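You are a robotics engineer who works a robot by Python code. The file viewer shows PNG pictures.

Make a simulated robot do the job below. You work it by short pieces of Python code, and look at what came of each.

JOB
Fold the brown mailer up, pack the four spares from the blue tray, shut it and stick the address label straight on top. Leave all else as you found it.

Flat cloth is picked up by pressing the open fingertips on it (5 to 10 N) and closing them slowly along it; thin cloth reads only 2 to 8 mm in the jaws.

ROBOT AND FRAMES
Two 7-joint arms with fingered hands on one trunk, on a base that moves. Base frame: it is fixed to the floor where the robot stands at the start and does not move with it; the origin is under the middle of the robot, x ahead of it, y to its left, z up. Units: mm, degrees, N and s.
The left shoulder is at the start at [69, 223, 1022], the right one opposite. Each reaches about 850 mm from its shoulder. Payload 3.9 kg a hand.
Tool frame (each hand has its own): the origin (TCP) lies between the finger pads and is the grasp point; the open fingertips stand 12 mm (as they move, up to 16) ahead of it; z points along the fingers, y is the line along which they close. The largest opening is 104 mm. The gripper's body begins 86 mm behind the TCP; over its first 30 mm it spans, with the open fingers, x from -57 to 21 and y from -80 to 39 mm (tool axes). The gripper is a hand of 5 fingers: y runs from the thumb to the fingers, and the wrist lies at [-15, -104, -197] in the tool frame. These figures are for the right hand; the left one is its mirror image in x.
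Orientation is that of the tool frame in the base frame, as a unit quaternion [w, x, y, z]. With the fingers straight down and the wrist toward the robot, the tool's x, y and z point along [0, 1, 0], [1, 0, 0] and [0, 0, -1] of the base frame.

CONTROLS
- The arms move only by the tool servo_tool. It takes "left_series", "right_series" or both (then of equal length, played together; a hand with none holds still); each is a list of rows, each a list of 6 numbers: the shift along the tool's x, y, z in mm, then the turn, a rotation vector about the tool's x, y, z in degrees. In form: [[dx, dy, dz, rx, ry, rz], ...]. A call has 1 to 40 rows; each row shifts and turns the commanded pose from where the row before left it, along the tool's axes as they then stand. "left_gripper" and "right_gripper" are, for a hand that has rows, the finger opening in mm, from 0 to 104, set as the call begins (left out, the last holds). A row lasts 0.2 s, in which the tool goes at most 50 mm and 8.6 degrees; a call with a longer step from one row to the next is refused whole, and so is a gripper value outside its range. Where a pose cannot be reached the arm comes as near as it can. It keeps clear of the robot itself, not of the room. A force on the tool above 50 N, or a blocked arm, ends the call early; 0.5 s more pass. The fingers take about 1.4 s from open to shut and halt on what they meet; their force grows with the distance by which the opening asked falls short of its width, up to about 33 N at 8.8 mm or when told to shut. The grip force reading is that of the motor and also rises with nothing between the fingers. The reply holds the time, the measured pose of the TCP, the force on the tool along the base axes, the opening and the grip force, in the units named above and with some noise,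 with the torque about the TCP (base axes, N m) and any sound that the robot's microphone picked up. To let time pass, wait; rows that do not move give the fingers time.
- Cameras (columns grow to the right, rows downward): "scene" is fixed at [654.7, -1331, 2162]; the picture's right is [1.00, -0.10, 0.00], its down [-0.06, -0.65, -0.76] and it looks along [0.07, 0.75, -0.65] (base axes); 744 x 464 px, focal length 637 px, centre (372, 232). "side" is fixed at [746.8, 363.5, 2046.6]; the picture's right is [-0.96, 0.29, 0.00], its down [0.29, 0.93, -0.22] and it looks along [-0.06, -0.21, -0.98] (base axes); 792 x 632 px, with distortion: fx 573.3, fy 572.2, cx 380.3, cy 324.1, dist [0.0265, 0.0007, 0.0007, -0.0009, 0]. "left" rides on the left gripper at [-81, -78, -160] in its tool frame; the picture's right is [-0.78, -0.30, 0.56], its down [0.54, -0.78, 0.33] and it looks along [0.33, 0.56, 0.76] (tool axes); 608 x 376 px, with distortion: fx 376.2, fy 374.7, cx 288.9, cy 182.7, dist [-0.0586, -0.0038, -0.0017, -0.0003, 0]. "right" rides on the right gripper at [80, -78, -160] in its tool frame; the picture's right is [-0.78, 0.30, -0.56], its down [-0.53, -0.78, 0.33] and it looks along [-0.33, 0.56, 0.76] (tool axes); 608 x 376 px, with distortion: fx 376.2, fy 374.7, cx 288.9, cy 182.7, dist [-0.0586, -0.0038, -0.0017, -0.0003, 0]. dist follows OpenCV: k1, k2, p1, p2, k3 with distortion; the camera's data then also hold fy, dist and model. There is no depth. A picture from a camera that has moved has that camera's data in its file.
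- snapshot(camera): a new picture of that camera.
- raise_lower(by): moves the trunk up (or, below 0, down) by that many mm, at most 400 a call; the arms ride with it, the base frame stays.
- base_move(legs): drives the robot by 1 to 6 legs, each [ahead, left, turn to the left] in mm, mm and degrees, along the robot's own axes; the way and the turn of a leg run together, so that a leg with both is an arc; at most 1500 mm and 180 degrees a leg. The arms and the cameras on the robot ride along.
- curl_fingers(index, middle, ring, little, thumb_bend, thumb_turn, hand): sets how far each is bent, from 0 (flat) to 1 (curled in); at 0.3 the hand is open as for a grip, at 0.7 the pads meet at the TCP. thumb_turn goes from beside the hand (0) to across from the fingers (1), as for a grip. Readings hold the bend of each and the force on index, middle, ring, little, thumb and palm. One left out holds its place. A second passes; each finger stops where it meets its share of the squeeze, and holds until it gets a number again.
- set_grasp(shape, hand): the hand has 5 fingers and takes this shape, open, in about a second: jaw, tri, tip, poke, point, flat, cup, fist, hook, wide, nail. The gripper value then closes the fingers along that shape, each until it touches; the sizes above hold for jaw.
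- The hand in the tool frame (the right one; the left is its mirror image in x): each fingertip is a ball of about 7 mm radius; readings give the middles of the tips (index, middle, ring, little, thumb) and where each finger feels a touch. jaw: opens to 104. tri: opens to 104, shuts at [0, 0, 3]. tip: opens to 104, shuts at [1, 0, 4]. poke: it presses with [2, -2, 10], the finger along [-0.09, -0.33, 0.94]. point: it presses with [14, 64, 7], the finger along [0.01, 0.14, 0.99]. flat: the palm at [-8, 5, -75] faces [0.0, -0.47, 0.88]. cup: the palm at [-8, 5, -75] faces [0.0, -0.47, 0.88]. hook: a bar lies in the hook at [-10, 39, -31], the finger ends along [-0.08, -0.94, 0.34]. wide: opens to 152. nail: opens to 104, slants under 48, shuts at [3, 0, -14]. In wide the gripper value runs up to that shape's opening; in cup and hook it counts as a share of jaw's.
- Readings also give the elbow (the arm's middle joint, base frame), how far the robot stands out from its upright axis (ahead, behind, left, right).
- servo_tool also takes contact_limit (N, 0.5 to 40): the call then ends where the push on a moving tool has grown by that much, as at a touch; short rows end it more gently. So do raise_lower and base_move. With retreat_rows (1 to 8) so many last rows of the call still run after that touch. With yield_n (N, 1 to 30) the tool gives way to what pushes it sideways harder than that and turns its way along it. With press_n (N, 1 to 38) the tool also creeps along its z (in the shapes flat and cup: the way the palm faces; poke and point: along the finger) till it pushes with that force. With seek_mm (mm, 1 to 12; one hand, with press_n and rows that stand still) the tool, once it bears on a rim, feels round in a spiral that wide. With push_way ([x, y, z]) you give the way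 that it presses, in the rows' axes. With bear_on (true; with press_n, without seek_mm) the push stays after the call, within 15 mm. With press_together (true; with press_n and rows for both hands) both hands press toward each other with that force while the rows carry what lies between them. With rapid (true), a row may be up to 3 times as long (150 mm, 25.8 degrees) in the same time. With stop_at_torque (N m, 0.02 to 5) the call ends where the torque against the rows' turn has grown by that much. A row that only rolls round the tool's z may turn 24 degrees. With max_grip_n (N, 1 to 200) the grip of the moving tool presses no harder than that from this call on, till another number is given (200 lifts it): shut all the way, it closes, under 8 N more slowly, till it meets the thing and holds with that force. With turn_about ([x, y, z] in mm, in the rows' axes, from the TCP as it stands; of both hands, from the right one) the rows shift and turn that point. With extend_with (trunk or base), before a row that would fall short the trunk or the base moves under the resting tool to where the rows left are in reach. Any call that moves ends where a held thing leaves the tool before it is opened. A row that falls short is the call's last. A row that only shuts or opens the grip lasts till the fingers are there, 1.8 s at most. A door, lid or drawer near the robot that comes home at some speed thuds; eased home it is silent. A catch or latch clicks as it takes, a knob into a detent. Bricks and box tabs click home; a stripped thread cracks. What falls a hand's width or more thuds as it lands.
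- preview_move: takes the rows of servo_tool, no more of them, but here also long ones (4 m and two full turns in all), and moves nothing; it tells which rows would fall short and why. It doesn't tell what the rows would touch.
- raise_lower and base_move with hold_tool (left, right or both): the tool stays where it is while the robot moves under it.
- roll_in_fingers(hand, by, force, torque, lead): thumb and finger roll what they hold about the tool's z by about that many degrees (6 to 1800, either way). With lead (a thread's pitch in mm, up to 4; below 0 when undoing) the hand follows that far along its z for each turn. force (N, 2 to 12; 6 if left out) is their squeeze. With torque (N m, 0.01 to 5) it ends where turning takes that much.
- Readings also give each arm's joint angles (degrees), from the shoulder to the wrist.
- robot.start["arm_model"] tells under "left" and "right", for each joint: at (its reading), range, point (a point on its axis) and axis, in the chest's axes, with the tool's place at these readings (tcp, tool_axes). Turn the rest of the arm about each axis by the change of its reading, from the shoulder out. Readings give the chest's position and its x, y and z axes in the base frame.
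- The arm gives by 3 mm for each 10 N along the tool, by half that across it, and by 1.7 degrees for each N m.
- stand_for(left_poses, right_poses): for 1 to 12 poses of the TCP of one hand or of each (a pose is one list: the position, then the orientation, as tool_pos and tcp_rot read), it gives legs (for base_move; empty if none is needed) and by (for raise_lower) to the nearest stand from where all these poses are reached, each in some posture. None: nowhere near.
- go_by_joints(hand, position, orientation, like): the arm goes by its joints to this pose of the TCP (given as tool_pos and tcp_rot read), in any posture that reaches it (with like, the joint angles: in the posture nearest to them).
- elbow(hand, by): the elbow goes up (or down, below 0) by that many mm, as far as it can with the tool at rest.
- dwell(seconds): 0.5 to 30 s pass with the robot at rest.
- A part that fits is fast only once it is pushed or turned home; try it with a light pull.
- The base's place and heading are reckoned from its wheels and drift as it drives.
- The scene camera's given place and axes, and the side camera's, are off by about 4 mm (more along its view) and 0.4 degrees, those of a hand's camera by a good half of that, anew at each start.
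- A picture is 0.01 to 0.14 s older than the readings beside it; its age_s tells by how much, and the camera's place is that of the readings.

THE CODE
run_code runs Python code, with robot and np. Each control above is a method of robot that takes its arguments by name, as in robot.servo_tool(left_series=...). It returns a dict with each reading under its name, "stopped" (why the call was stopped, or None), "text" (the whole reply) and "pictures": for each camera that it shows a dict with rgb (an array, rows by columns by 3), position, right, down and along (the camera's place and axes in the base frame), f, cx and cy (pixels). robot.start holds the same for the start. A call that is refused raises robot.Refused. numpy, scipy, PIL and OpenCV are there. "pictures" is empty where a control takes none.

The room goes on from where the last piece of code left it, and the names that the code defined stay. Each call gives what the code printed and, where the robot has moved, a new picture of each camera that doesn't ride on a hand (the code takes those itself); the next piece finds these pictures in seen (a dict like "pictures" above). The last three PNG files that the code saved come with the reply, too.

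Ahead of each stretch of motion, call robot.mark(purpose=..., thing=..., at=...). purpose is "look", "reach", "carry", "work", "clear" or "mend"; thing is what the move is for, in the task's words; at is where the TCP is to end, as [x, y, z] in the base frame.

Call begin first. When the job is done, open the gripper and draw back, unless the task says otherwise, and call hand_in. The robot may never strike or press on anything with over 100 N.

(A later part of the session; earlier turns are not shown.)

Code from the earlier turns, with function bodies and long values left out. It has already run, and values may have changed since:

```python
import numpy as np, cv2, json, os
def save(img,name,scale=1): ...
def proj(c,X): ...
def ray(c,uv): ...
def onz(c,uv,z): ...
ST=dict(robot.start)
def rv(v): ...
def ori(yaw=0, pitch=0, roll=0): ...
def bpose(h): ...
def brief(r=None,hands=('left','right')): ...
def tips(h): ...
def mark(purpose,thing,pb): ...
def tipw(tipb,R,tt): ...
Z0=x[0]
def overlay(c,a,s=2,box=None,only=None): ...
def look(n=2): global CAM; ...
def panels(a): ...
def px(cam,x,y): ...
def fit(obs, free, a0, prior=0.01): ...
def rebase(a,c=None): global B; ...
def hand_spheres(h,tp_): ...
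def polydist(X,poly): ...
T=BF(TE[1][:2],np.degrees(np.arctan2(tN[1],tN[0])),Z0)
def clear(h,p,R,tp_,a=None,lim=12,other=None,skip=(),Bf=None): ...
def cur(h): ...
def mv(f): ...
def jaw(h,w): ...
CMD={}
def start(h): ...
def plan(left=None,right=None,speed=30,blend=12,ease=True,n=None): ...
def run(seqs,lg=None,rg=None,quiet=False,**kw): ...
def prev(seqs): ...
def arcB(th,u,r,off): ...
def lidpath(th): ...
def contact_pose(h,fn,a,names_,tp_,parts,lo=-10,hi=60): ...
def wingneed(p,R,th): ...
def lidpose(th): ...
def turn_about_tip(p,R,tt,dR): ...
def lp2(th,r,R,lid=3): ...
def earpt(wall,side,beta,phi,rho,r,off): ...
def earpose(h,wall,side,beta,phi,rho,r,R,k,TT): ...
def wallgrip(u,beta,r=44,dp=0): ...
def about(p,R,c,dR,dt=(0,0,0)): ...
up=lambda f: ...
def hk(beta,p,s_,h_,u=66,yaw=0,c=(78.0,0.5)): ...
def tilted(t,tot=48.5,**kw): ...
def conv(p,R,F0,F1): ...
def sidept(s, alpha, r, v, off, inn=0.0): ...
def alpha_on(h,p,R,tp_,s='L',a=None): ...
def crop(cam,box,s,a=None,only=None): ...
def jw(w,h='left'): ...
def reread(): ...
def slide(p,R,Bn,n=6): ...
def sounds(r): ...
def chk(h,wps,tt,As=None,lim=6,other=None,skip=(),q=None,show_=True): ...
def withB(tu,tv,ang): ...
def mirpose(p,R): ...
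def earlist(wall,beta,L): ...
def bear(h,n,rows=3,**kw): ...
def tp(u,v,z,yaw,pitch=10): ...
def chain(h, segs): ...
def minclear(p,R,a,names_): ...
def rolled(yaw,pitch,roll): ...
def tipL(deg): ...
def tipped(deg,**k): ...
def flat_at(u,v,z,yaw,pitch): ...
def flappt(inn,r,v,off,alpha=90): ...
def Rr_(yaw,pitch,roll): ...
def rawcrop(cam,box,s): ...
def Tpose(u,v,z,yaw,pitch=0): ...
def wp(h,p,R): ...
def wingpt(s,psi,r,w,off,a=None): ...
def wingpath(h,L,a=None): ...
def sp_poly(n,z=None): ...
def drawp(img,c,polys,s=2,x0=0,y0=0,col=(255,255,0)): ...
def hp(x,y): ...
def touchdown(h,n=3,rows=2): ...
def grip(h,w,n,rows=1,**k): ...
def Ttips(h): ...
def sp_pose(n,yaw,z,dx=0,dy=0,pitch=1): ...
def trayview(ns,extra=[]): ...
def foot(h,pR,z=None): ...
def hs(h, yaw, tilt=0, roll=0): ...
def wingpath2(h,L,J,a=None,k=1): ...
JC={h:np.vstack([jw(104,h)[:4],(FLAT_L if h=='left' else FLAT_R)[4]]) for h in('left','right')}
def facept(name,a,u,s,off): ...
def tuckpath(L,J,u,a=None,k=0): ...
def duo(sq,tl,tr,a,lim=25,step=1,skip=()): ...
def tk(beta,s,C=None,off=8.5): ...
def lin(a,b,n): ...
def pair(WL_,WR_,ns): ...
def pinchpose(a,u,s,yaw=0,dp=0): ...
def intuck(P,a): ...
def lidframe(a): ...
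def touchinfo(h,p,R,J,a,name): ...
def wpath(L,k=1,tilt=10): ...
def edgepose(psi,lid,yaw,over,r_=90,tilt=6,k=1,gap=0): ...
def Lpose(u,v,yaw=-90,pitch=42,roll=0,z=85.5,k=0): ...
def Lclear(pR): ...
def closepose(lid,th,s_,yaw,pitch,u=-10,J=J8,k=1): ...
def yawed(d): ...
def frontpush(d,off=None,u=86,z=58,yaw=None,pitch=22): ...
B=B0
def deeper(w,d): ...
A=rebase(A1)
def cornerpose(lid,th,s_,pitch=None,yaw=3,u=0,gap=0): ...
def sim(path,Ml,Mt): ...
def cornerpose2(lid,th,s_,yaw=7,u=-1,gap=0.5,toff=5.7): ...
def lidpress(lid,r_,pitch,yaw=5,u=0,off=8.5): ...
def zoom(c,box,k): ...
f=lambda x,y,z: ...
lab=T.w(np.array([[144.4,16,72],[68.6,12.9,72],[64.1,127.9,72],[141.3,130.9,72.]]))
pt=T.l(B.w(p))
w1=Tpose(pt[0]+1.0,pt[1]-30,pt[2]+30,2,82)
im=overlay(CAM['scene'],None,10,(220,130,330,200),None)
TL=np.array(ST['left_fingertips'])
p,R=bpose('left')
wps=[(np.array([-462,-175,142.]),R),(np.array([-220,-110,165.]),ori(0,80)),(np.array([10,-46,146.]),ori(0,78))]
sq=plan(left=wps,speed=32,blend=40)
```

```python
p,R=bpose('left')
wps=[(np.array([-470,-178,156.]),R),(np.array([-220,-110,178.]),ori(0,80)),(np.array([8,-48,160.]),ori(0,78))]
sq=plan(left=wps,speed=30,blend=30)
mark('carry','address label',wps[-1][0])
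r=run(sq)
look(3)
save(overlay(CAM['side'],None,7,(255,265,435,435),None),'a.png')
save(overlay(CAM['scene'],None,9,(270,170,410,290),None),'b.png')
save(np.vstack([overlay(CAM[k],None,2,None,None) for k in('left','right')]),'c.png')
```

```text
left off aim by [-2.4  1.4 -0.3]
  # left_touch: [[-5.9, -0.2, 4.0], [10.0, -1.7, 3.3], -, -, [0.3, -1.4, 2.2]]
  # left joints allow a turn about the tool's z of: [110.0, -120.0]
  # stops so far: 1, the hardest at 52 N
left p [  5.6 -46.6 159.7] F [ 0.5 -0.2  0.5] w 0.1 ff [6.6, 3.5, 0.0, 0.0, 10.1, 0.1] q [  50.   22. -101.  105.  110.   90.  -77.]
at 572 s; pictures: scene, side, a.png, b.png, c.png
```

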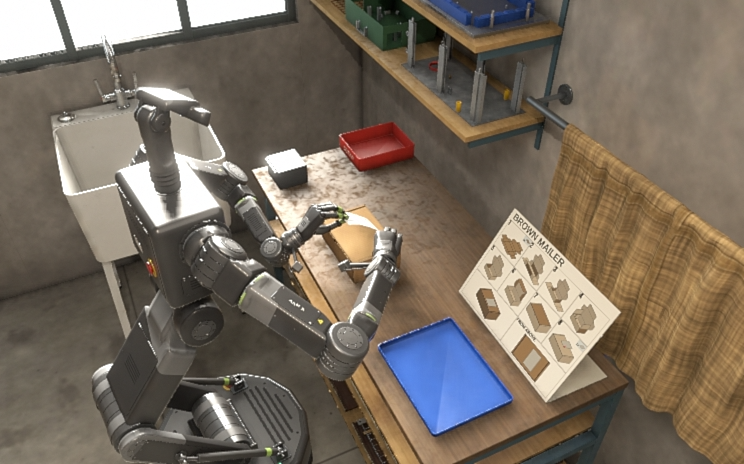

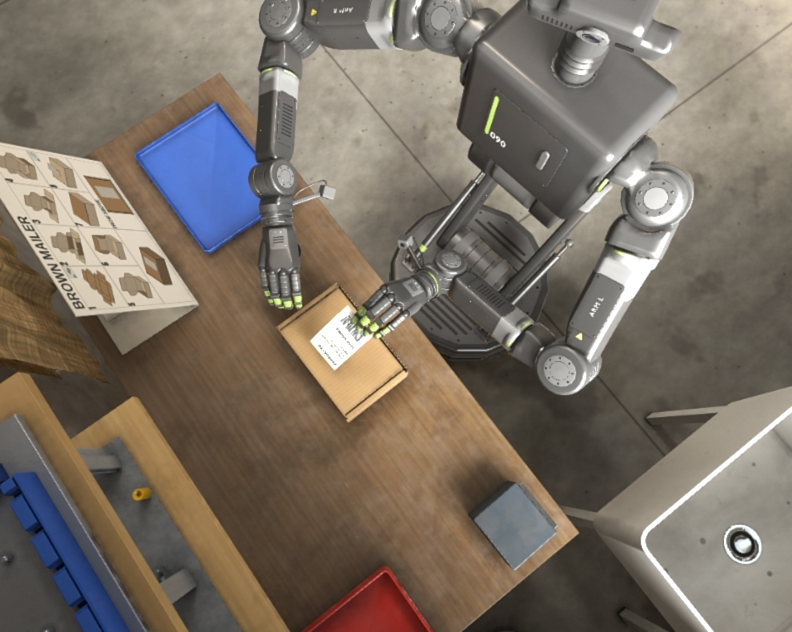

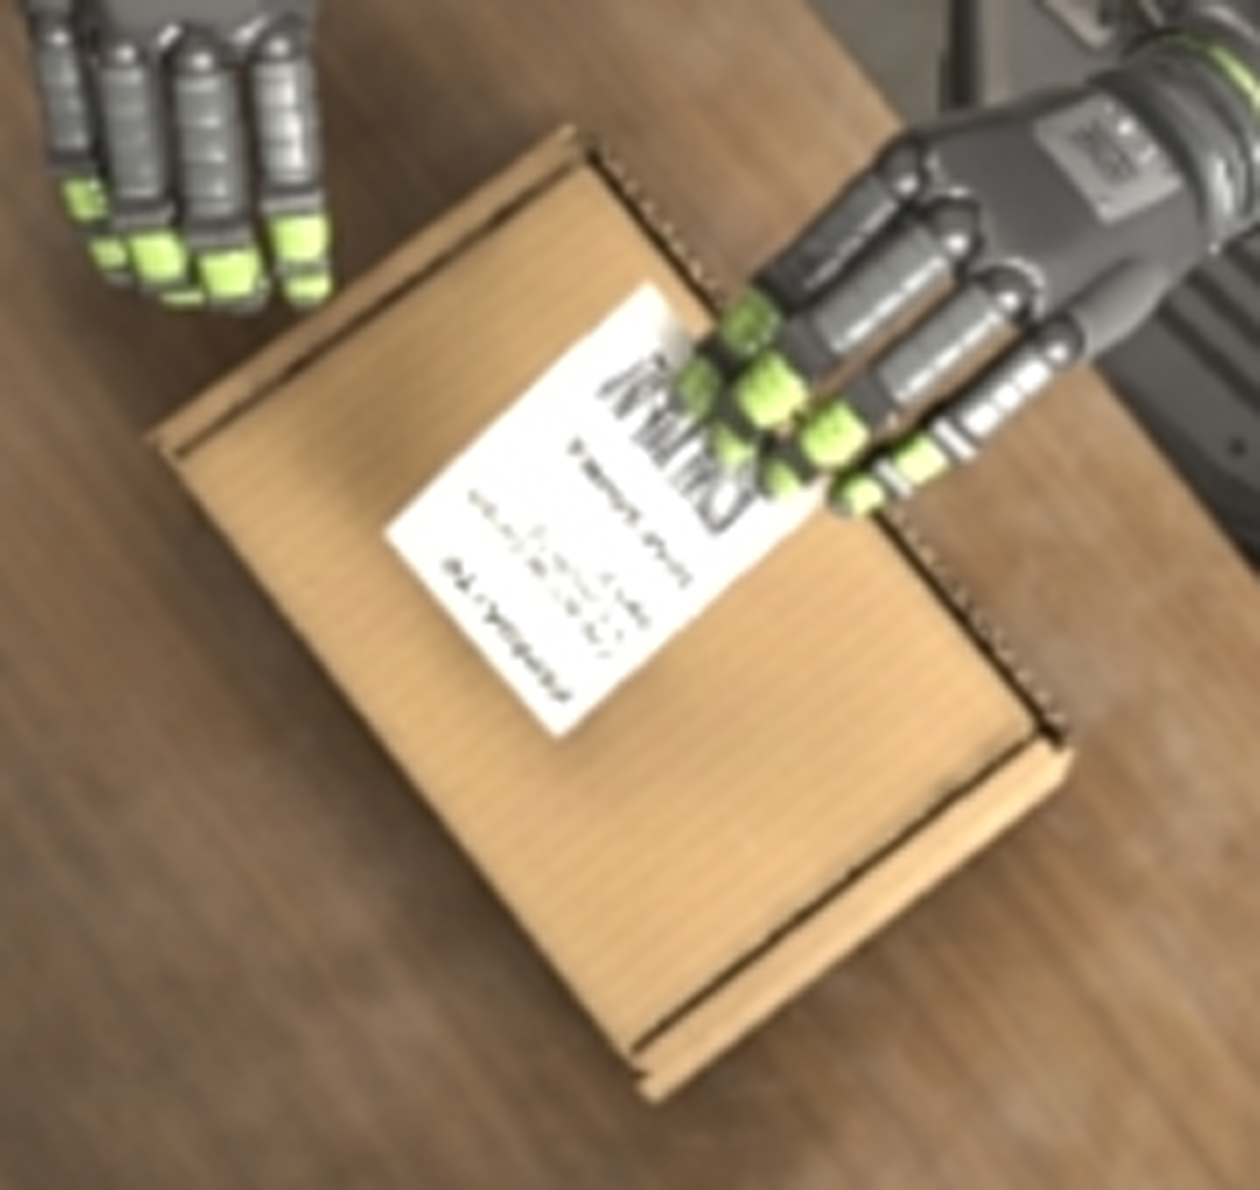

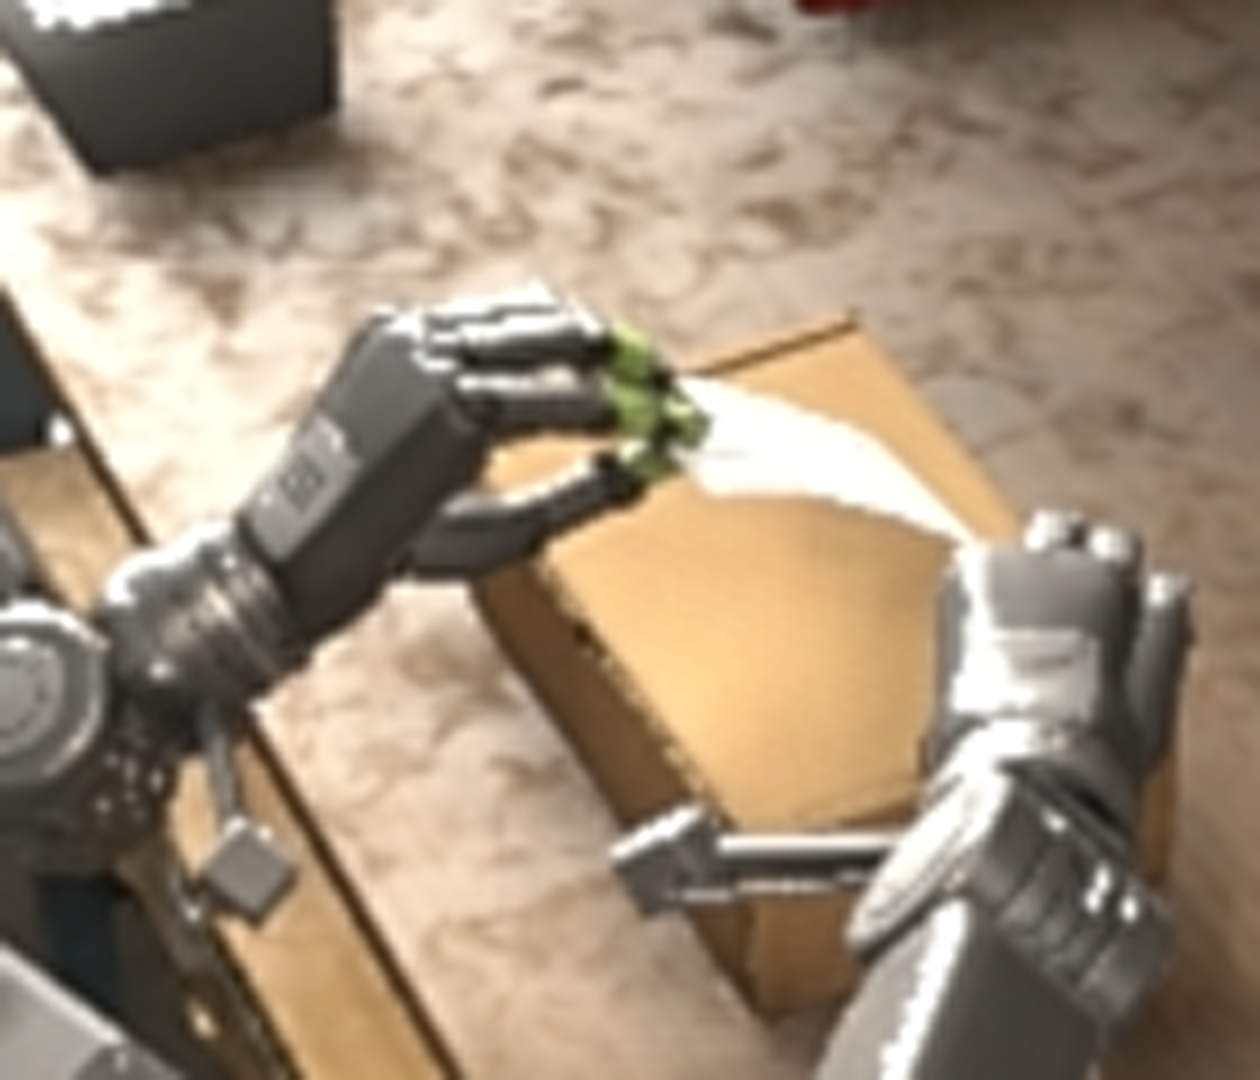

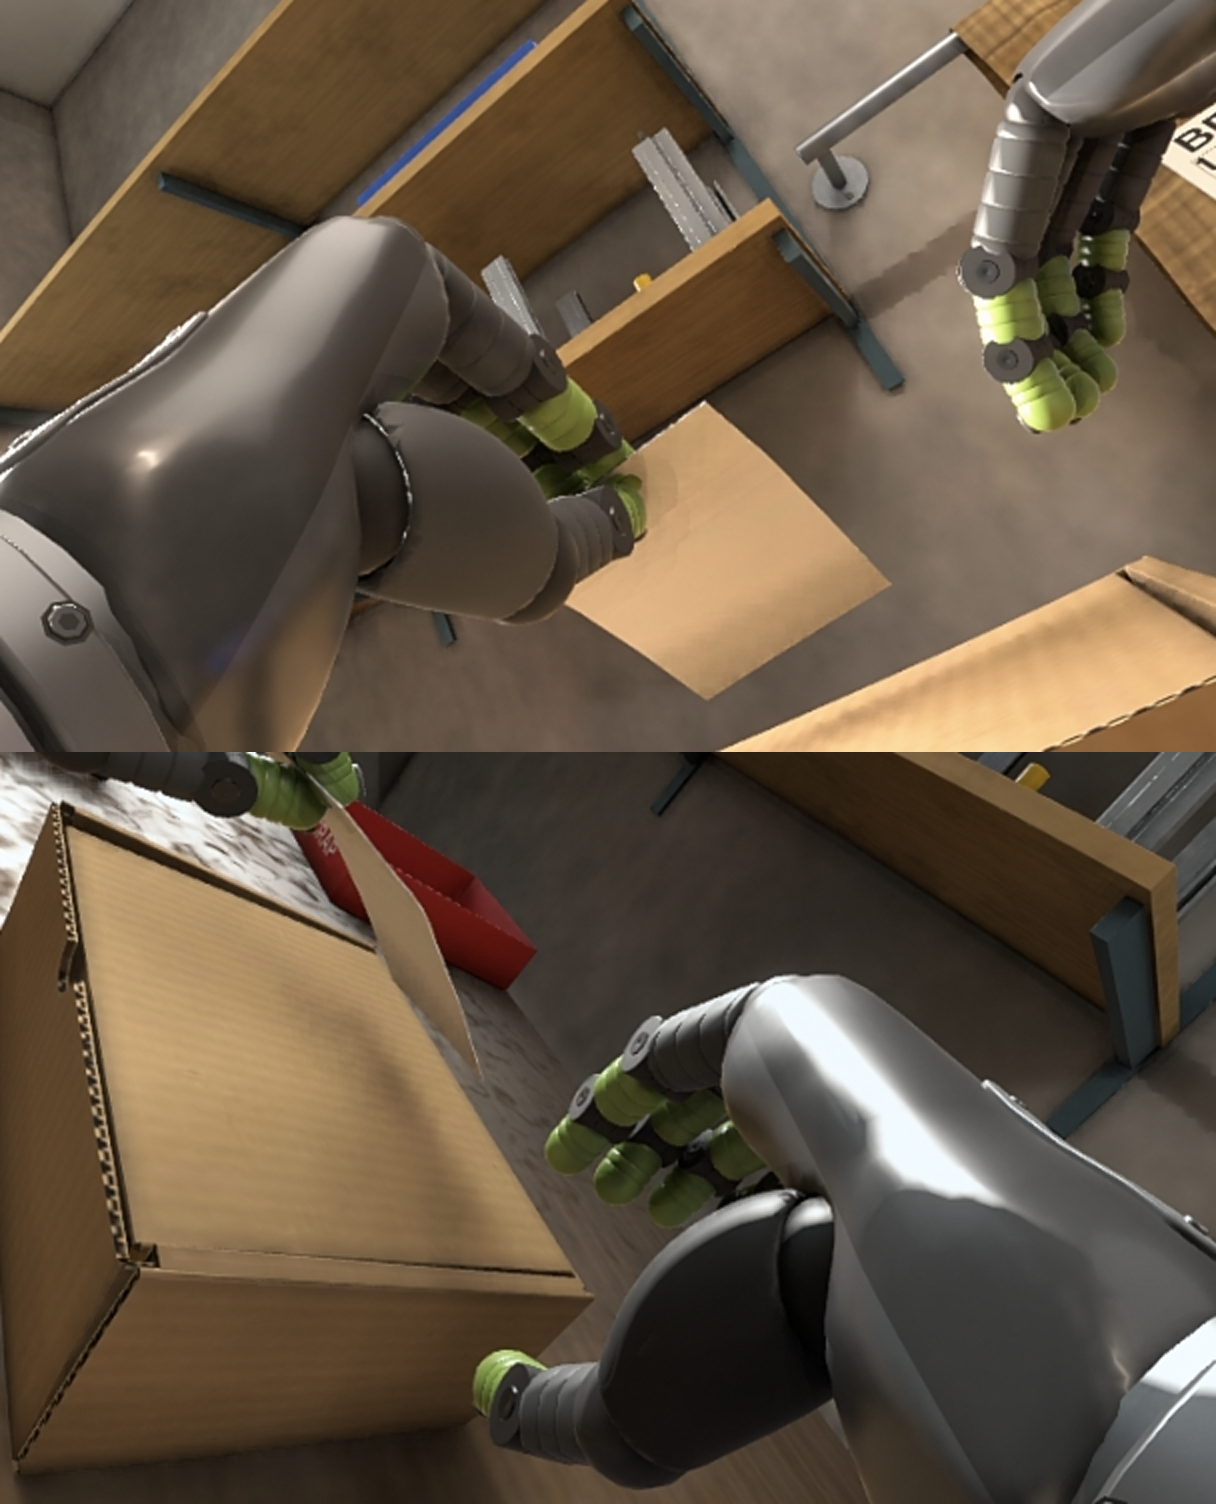

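```python
def tri(obs):
    M=np.zeros((3,3)); b=np.zeros(3); L=[]
    for k,uv in obs:
        c=CAM[k]; d=np.array(ray(c,np.array(uv,float))).reshape(3); d=d/np.linalg.norm(d); o=np.array(c['position'])
        w={'side':0.4,'scene':0.15}.get(k,1.0)
        P=np.eye(3)-np.outer(d,d); M+=w*P; b+=w*P@o; L.append((P,o))
    X=np.linalg.solve(M,b); return B.l(X),[round(float(np.linalg.norm(P@(X-o))),1) for P,o in L]
f2=lambda x,y:((x+.5)/2-.5,(y+.5)/2-.5)
f7=lambda x,y:((x+.5)/7-.5+255,(y+.5)/7-.5+265)
print('NR',tri([('left',f2(704,401)),('side',f7(651,281))]))
print('FR',tri([('left',f2(891,584)),('side',f7(384,534)),('right',f2(482,327))]))
print('FL',tri([('left',f2(708,699)),('side',f7(560,741))]))
print('FL',tri([('left',f2(708,699)),('side',f7(560,741)),('right',f2(392,228))]))
save(overlay(CAM['right'],None,6,(130,0,290,180),None),'c.png')
save(overlay(CAM['left'],None,6,(270,185,460,365),None),'b.png')
```

```text
NR (array([ 44.6, -53.1, 165.7]), [0.0, 0.0])
FR (array([ 45.9,  44.8, 107.2]), [0.3, 0.3, 0.3])
FL (array([-29.8,  41. ,  99. ]), [0.2, 0.6])
FL (array([-29.8,  41.6,  98.8]), [0.2, 1.1, 0.6])
at 572 s; pictures: c.png, b.png
```

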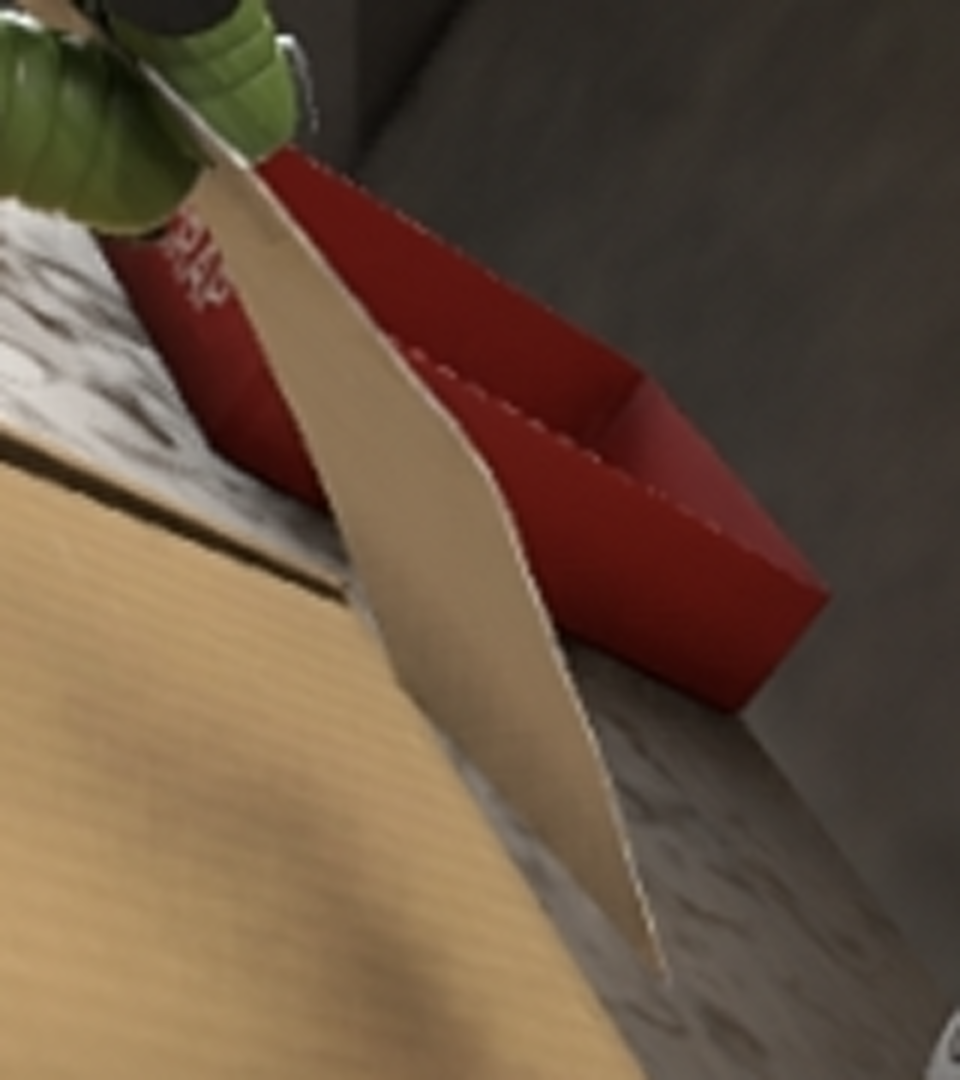

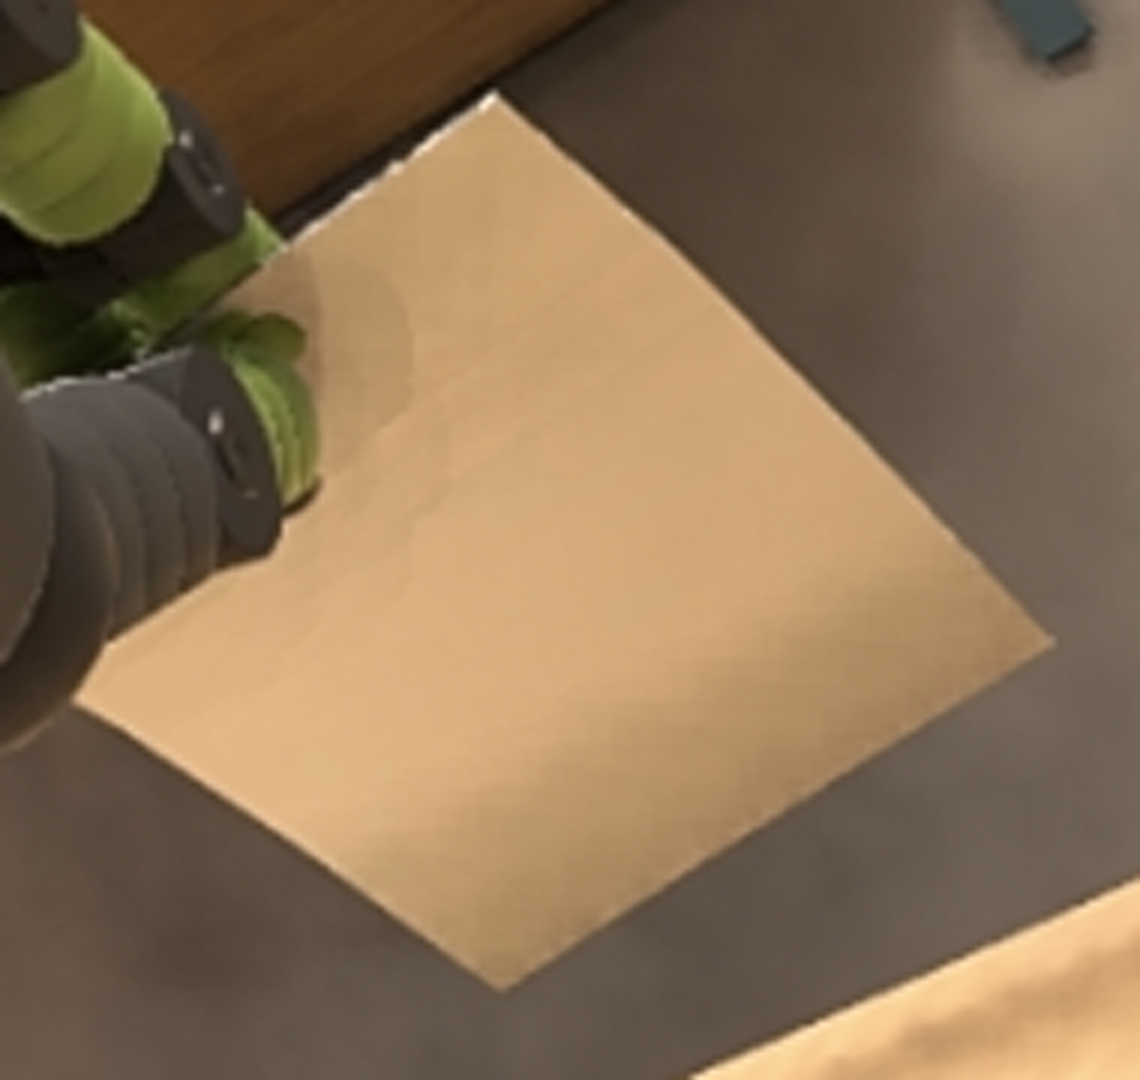

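```python
def edgefit(cam,P0,P1,half=3.0,n=40,mode='step',sgn=1):
    # refine an edge near the box-frame segment P0-P1; returns points on the plane of the segment
    c=CAM[cam]; g=c['rgb'].astype(np.float32).mean(2)
    from scipy.ndimage import map_coordinates
    pts=np.linspace(P0,P1,n); uv=proj(c,B.w(pts)); d=uv[-1]-uv[0]; d/=np.linalg.norm(d); nn=np.array([-d[1],d[0]])
    s=np.arange(-half,half+.01,.1); out=[]
    for q_ in uv:
        pr=np.mean([map_coordinates(g,((q_+t*d+s[:,None]*nn)[:,::-1]).T,order=3) for t in(-1,0,1)],0)
        k=np.argmax(np.abs(np.gradient(pr))) if mode=='step' else np.argmin(pr)
        out.append(q_+s[k]*nn)
    W=B.l(onz(c,np.array(out),Z0+P0[2])); return W
def linefit(W,ax):
    o=1-ax; a=np.polyfit(W[:,ax],W[:,o],1); res=W[:,o]-np.polyval(a,W[:,ax]); k=np.abs(res)<max(2*res.std(),0.3)
    a=np.polyfit(W[k,ax],W[k,o],1); ang=np.degrees(np.arctan(a[0]))*(1 if ax==0 else -1)
    return 'ang %.2f off %.1f sd %.2f'%(ang,a[1],res[k].std())
print(Z0)
for nm_,xy in dict(BR=(148,438),FR=(572,124),FL=(1076,758),BL=(655,1103),lidBR=(176,464),lidBL=(632,1052),lidFL=(1030,728),lidFR=(588,166)).items():
    print(nm_,B.l(onz(CAM['side'],[f7(*xy)],Z0+78))[0].round(1))
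print('back',linefit(edgefit('side',np.array([-100,81,78.]),np.array([100,81,78.])),0))
print('left',linefit(edgefit('side',np.array([-122,-65,78.]),np.array([-122,70,78.])),1))
print('leftgap',linefit(edgefit('side',np.array([-109,-60,77.]),np.array([-109,70,77.]),mode='min'),1))
print('rightgap',linefit(edgefit('side',np.array([109,-60,77.]),np.array([109,70,77.]),mode='min'),1))
print('frontgap',linefit(edgefit('side',np.array([-100,-72,76.]),np.array([-45,-72,76.]),mode='min'),0),linefit(edgefit('side',np.array([55,-72,76.]),np.array([100,-72,76.]),mode='min'),0))
f6l=lambda x,y:((x+.5)/6-.5+270,(y+.5)/6-.5+185)
f6r=lambda x,y:((x+.5)/6-.5+130,(y+.5)/6-.5+0)
NR=tri([('left',f6l(496,90)),('side',f7(651,281))]); FR=tri([('left',f6l(1057,642)),('side',f7(384,534)),('right',f6r(670,990))]); FL=tri([('left',f6l(503,993)),('side',f7(560,741)),('right',f6r(398,682))])
print(NR,FR,FL)
wv=FR[0]-FL[0]; print(wv,np.linalg.norm(wv),np.degrees(np.arctan2(wv[1],wv[0])),np.degrees(np.arcsin(wv[2]/np.linalg.norm(wv))))
lv=FR[0]-NR[0]; print(lv,np.linalg.norm(lv),np.degrees(np.arccos(lv@wv/np.linalg.norm(lv)/np.linalg.norm(wv))))
```

```text
823.6689691721857
BR [118.1  81.4  78. ]
FR [118.6 -73.7  78. ]
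FL [-122.1  -73.5   78. ]
BL [-125.6   80.9   78. ]
lidBR [106.8  79.5  78. ]
lidBL [-110.3   77.4   78. ]
lidFL [-107.2  -68.5   78. ]
lidFR [105.3 -69.6  78. ]
back ang 0.17 off 80.4 sd 0.09
left ang 0.26 off -125.3 sd 0.08
leftgap ang 0.30 off -109.5 sd 0.12
rightgap ang -0.03 off 108.9 sd 0.10
frontgap ang 0.45 off -72.3 sd 0.08 ang -0.20 off -72.1 sd 0.09
(array([ 44.9, -53.1, 165.8]), [0.1, 0.3]) (array([ 46.3,  45.1, 106.9]), [0.1, 0.5, 0.3]) (array([-30.2,  41.7,  98.8]), [0.3, 1.0, 0.6])
[76.5  3.4  8.2] 76.99686759255731 2.5645638250759433 6.085797741554893
[  1.4  98.2 -58.9] 114.51395508800968 90.23329155615208
at 572 s; pictures: none, as the robot has not moved
```

```python
from scipy.spatial.transform import Rotation as Rot
p,R=bpose('left')
w0=wv/np.linalg.norm(wv); wt=np.array([np.cos(np.radians(.15)),np.sin(np.radians(.15)),0])
ax=np.cross(w0,wt); Rc=Rot.from_rotvec(ax/np.linalg.norm(ax)*np.arcsin(np.linalg.norm(ax))).as_matrix()
R1=Rc@R
fm_t=R.T@((FR[0]+FL[0])/2-p); w_t=R.T@w0
off=R1@fm_t; print('far mid offset',off)
p1=np.array([4,62,77.5+8])-off; print(p1)
TL=np.array(ST['left_fingertips'])
for dp,z,v in((0,118,-38),(-6,114,-39),(-10,110,-40),(-12,110,-40),(-14,108,-40),(-18,106,-41)):
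    print(dp,end=' '); chk('left',[(np.array([p1[0],v,z]),rv([dp,0,0])@R1)],TL,A,lim=12)
mark('carry','address label',p1)
CMD.pop('left',None)
r=run(plan(left=[(p1,R1)],speed=8))
look(3)
save(overlay(CAM['side'],None,7,(255,265,435,435),None),'a.png')
save(overlay(CAM['right'],None,6,(130,40,290,220),None),'c.png')
save(overlay(CAM['left'],None,6,(270,185,460,365),None),'b.png')
```

```text
far mid offset [  0.2  89.9 -57. ]
[  3.8 -27.9 142.5]
0 0 [  4 -38 118] q [ 31  23 -79  98  93  68 -76] err 0 0 elb [-294 -382  115] {'thumb/front': 3, 'thumb/lid': 10, 'thumb/tuck': 10}
-6 0 [  4 -39 114] q [ 31  24 -78 102 101  66 -82] err 0 0 elb [-299 -384  117] {'thumb/front': 5, 'thumb_tip/front': 11}
-10 0 [  4 -40 110] q [ 31  24 -78 105 106  65 -86] err 0 0 elb [-301 -384  118] {'thumb/front': 6, 'thumb_tip/front': 8, 'thumb/lid': 11, 'thumb/tuck': 11, 'thumb_tip/lid': 12, 'thumb_tip/tuck': 12}
-12 0 [  4 -40 110] q [ 31  25 -78 106 110  65 -88] err 0 0 elb [-303 -382  120] {'thumb/front': 7, 'thumb_tip/front': 9}
-14 0 [  4 -40 108] q [ 31  25 -78 107 113  65 -90] err 0 0 elb [-304 -381  121] {'thumb/front': 7, 'thumb_tip/front': 8, 'thumb/lid': 11, 'thumb/tuck': 11, 'thumb_tip/lid': 12, 'thumb_tip/tuck': 12}
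-18 0 [  4 -41 106] q [ 32  25 -77 109 119  65 -94] err 0 0 elb [-306 -378  124] {'thumb/front': 8, 'thumb_tip/front': 8, 'thumb/lid': 12, 'thumb/tuck': 12}
  # left_touch: [[-6.7, 1.3, 4.3], [10.9, -2.0, 3.1], -, -, [0.6, -1.1, 3.3]]
  # left joints allow a turn about the tool's z of: [110.0, -140.0]
  # stops so far: 1, the hardest at 52 N
left p [  5.1 -27.9 142.7] F [ 0.1 -0.8 -0.1] w 0.1 ff [6.7, 3.6, 0.1, 0.0, 10.2, 0.0] q [  52.   23. -102.  101.  110.   85.  -76.]
at 574 s; pictures: scene, side, a.png, c.png, b.png
```

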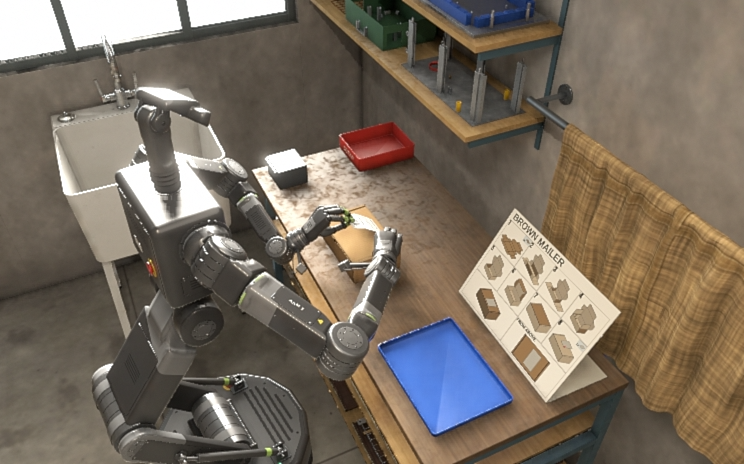

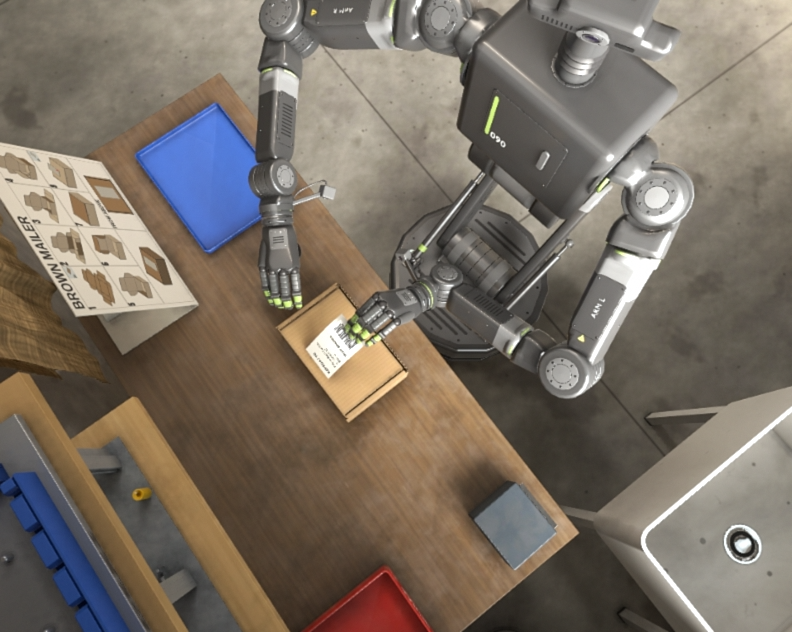

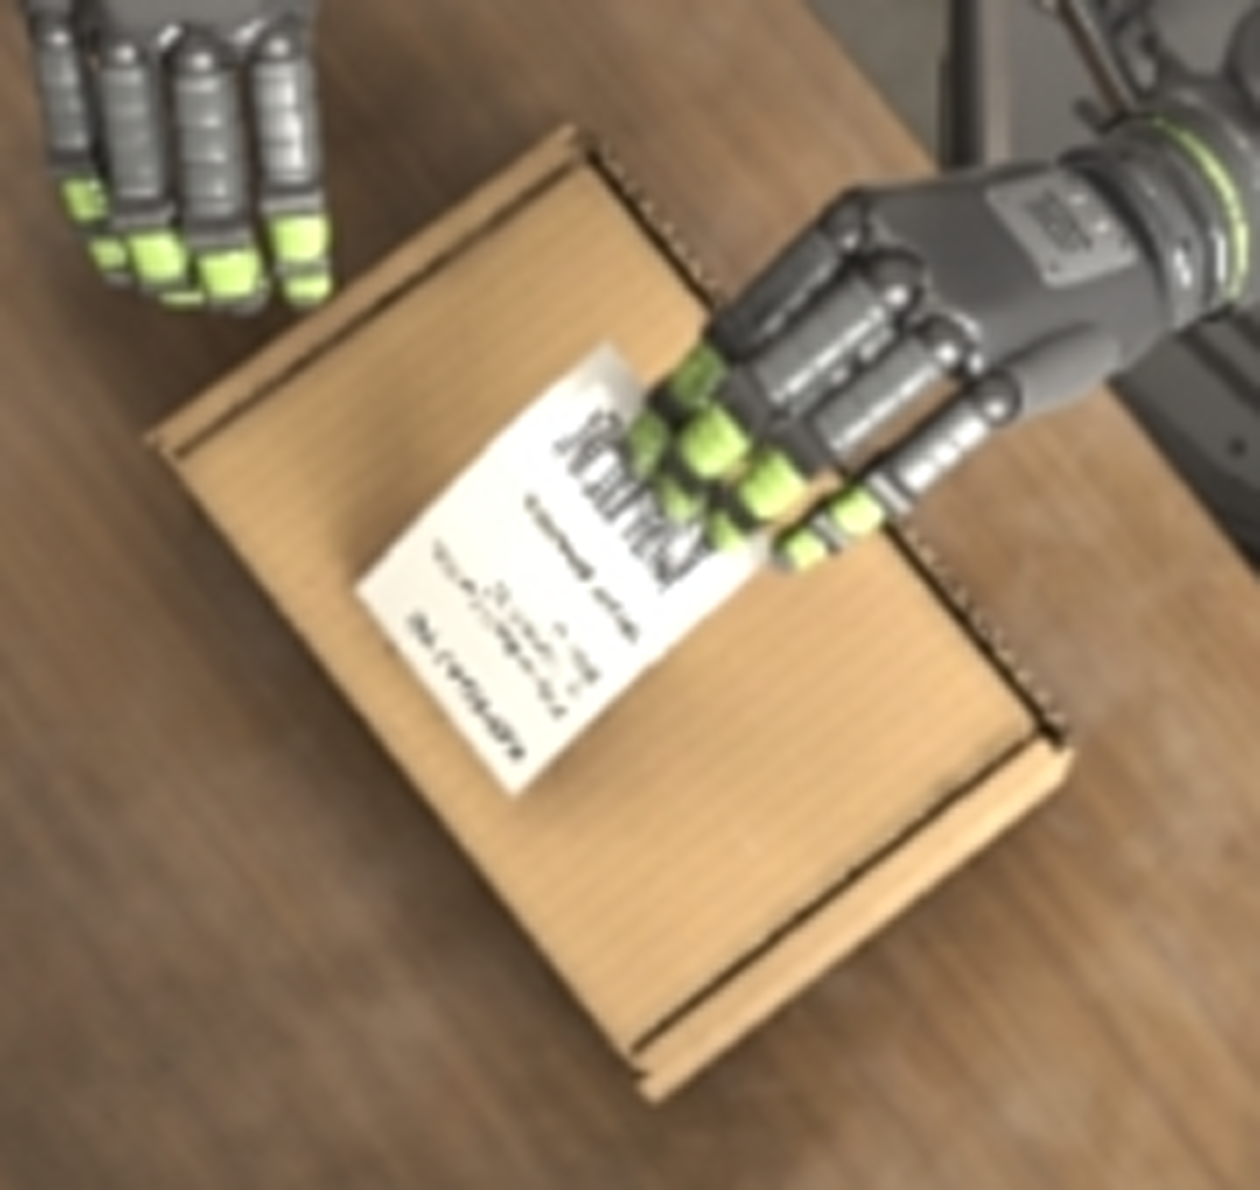

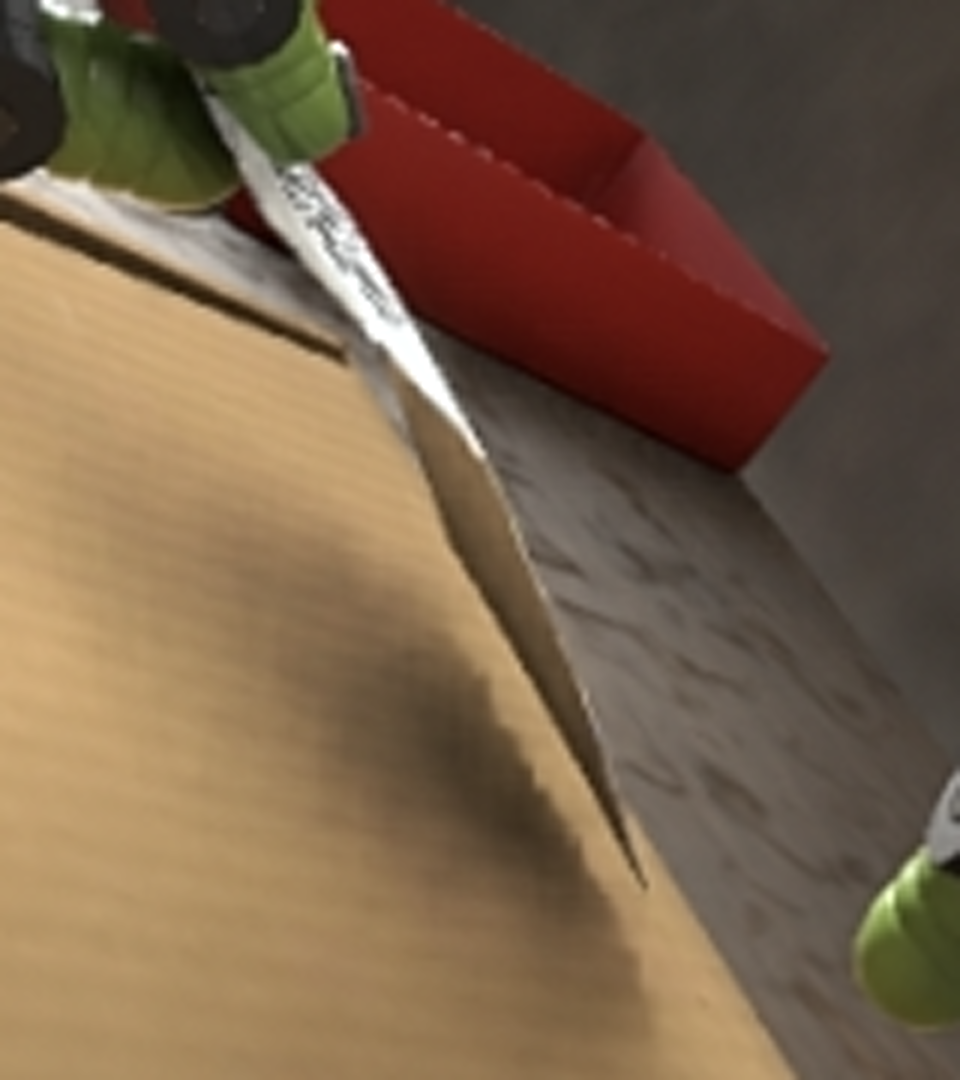

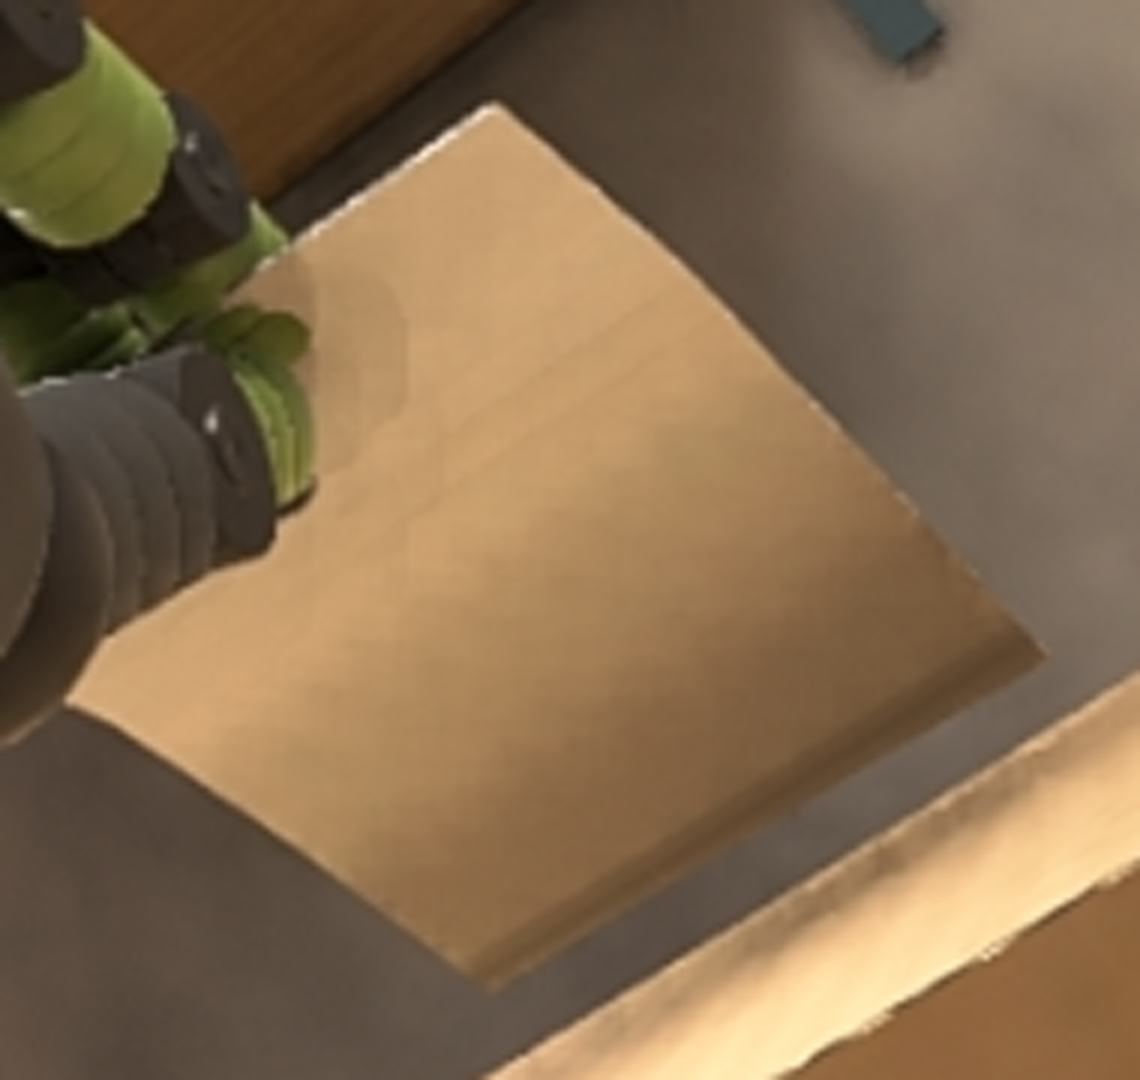

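```python
f6r=lambda x,y:((x+.5)/6-.5+130,(y+.5)/6-.5+40)
NR=tri([('left',f6l(496,99)),('side',f7(607,340))]); FR=tri([('left',f6l(1050,657)),('side',f7(355,589)),('right',f6r(648,893))]); FL=tri([('left',f6l(492,992)),('side',f7(515,798)),('right',f6r(452,548))])
print(NR,FR,FL)
wv=FR[0]-FL[0]; print(wv,np.linalg.norm(wv),np.degrees(np.arctan2(wv[1],wv[0])),np.degrees(np.arcsin(wv[2]/np.linalg.norm(wv))))
print(JC['right'])
brief(None)
```

```text
(array([ 45.3, -35.9, 141.9]), [0.3, 0.8]) (array([43.6, 61.4, 83.7]), [0.9, 1.0, 1.0]) (array([-32.8,  62. ,  85. ]), [0.6, 1.8, 1.0])
[76.4 -0.6 -1.3] 76.36504283419063 -0.46921771517276645 -1.0103809007292155
[[  5.8  56.8   3. ]
 [-10.9  58.9   3.3]
 [-26.7  59.   -0.2]
 [-42.6  55.6 -18.2]
 [107.  -46.  -90. ]]
left p [  5.1 -27.9 142.7] F [ 0.1 -0.8 -0.1] w 0.1 ff [6.7, 3.6, 0.1, 0.0, 10.2, 0.0] q [  52.   23. -102.  101.  110.   85.  -76.]
right p [139.4  10.9 116.6] F [-0.1 -0.2  0.6] w 49.8 ff [0.0, 0.1, 0.0, 0.1, 0.0, 0.0] q [ 50.  59. -67. 104. 105. -13. -40.]
at 574 s; pictures: none, as the robot has not moved
```

```python
p,R=bpose('left')
Rf=rv([0,0,0.5])@rv([0,-0.8,0])@R
print('w after',Rf@R.T@wv/np.linalg.norm(wv))
far=np.array([5,61.5,77.5])
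Lw=[]
for z,dp,rad in((136,0,106.4),(128,-2,106.8),(119,-6,106.8),(109,-12,105.8)):
    Lw.append((np.array([4.8,far[1]-np.sqrt(rad**2-(z-far[2])**2),z]),rv([dp,0,0])@Rf))
print([w[0] for w in Lw])
chk('left',Lw,TL,A,lim=12)
J0R=jw(0,'right'); print(J0R)
oth=('left',Lw[-1][0],Lw[-1][1],TL)
for yaw in (58,70):
  for pitch in (-3,4):
    Rr=ori(yaw,pitch,0)
    print(yaw,pitch,[(Rr@t).round(1) for t in J0R])
    chk('right',[tipw([65,42,112],Rr,J0R[1]),tipw([5,43,84],Rr,J0R[1])],J0R,A,lim=40,other=oth,skip=('lid','back','right','left','front','tuck'))
```

```text
w after [ 1.  0. -0.]
[array([  4.8, -27.4, 136. ]), array([  4.8, -32.6, 128. ]), array([  4.8, -36.9, 119. ]), array([  4.8, -39.5, 109. ])]
0 [  5 -27 136] q [ 32  23 -78  99  95  67 -78] err 0 0 elb [-292 -374  119] {}
1 [  5 -33 128] q [ 22  20 -67 100  90  57 -80] err 0 0 elb [-276 -414   93] {'thumb/front': 11}
2 [  5 -37 119] q [ 17  19 -61 103  91  51 -84] err 0 0 elb [-264 -439   81] {'thumb/front': 9}
3 [  5 -40 109] q [ 14  18 -57 106 100  47 -93] err 0 0 elb [-257 -452   75] {'thumb/front': 6, 'thumb_tip/front': 8, 'thumb/lid': 11, 'thumb/tuck': 11, 'thumb_tip/lid': 12, 'thumb_tip/tuck': 12}
[[  6.   7.   4.]
 [-11.   7.   4.]
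 [-27.   8.   0.]
 [-42.  10. -12.]
 [  0.  -8.   3.]]
58 -3 [array([-8.9, -1.5, -4.4]), array([ 0.1, 12.9, -4.4]), array([ 7.5, 27.1, -0.4]), array([13.3, 41.2, 11.5]), array([ 6.9, -4.3, -2.6])]
0 [ 65  29 116] q [ 75  33 -78  89  75 -59   3] err 0 0 elb [ 406 -173  306] {}
1 [ 5 30 88] q [ 72  23 -77  82  69 -59   6] err 0 0 elb [ 353 -162  283] {'thumb/hand': 33, 'thumb_tip/hand': 34}
58 4 [array([-9.3, -1.2, -3.5]), array([-0.3, 13.2, -3.5]), array([ 7.5, 27.1,  0.6]), array([14.5, 40.5, 12.7]), array([ 6.6, -4.1, -3.6])]
0 [ 65  29 116] q [ 70  37 -74  93  72 -53   3] err 0 0 elb [ 426 -188  288] {}
1 [ 5 30 88] q [ 67  27 -73  86  64 -53   6] err 0 0 elb [ 373 -175  263] {'thumb/hand': 31, 'thumb_tip/hand': 34}
70 -3 [array([-8.4, -3.3, -4.4]), array([-2.6, 12.7, -4.4]), array([ 1.7, 28.1, -0.4]), array([ 4.4, 43.1, 11.5]), array([ 7.7, -2.8, -2.6])]
0 [ 68  29 116] q [ 76  33 -77  84  85 -60 -15] err 0 0 elb [ 403 -171  308] {'thumb_tip/wingR': 39}
1 [ 8 30 88] q [ 72  23 -76  77  79 -59 -13] err 0 0 elb [ 350 -161  284] {'thumb/hand': 40}
70 4 [array([-8.9, -3.2, -3.5]), array([-3.1, 12.8, -3.5]), array([ 1.7, 28.1,  0.6]), array([ 5.8, 42.6, 12.7]), array([ 7.3, -2.7, -3.6])]
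0 [ 68  29 116] q [ 71  36 -74  87  86 -54 -18] err 0 0 elb [ 422 -184  293] {'thumb_tip/wingR': 38, 'thumb_tip/spineR': 39, 'thumb_tip/inR': 39}
1 [ 8 30 88] q [ 68  26 -72  81  78 -53 -15] err 0 0 elb [ 370 -172  266] {}
at 574 s; pictures: none, as the robot has not moved
```

```python
Rr=ori(60,0,0)
rp=tipw([66,46,112],Rr,J0R[1])
CMD.pop('left',None); CMD.pop('right',None)
sq=plan(left=Lw,right=[rp],speed=5,blend=3,n=12)
print(prev(sq))
mark('carry','address label',Lw[-1][0])
r=run(sq,rg=0)
look(3)
save(overlay(CAM['side'],None,7,(255,265,435,435),None),'a.png')
save(overlay(CAM['scene'],None,9,(270,170,410,290),None),'b.png')
save(np.vstack([overlay(CAM[k],None,2,None,None) for k in('left','right')]),'c.png')
```

```text
every row is in reach
True
right off aim by [ 0.1 -1.9 -2. ]
  # left_touch: [[-6.3, -1.1, 4.2], [10.6, -1.3, 2.7], -, -, [0.4, -0.7, 3.2]]
  # left joints allow a turn about the tool's z of: [110.0, -120.0]
  # right joints allow a turn about the tool's z of: [180.0, -90.0]
  # stops so far: 1, the hardest at 52 N
left p [  4.5 -41.  109.7] F [-0.6 -0.3 -0.4] w 0.1 ff [7.0, 3.8, 0.1, 0.0, 10.6, 0.0] q [  50.   24. -101.  106.  120.   84.  -80.]
right p [ 66.6  31.  114. ] F [ 0.6  1.  -0.1] w 0.1 ff [0.0, 0.0, 0.0, 0.1, 0.1, 0.0] q [ 79.  36. -84.  90.  80. -52.   0.]
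at 577 s; pictures: scene, side, a.png, b.png, c.png
```

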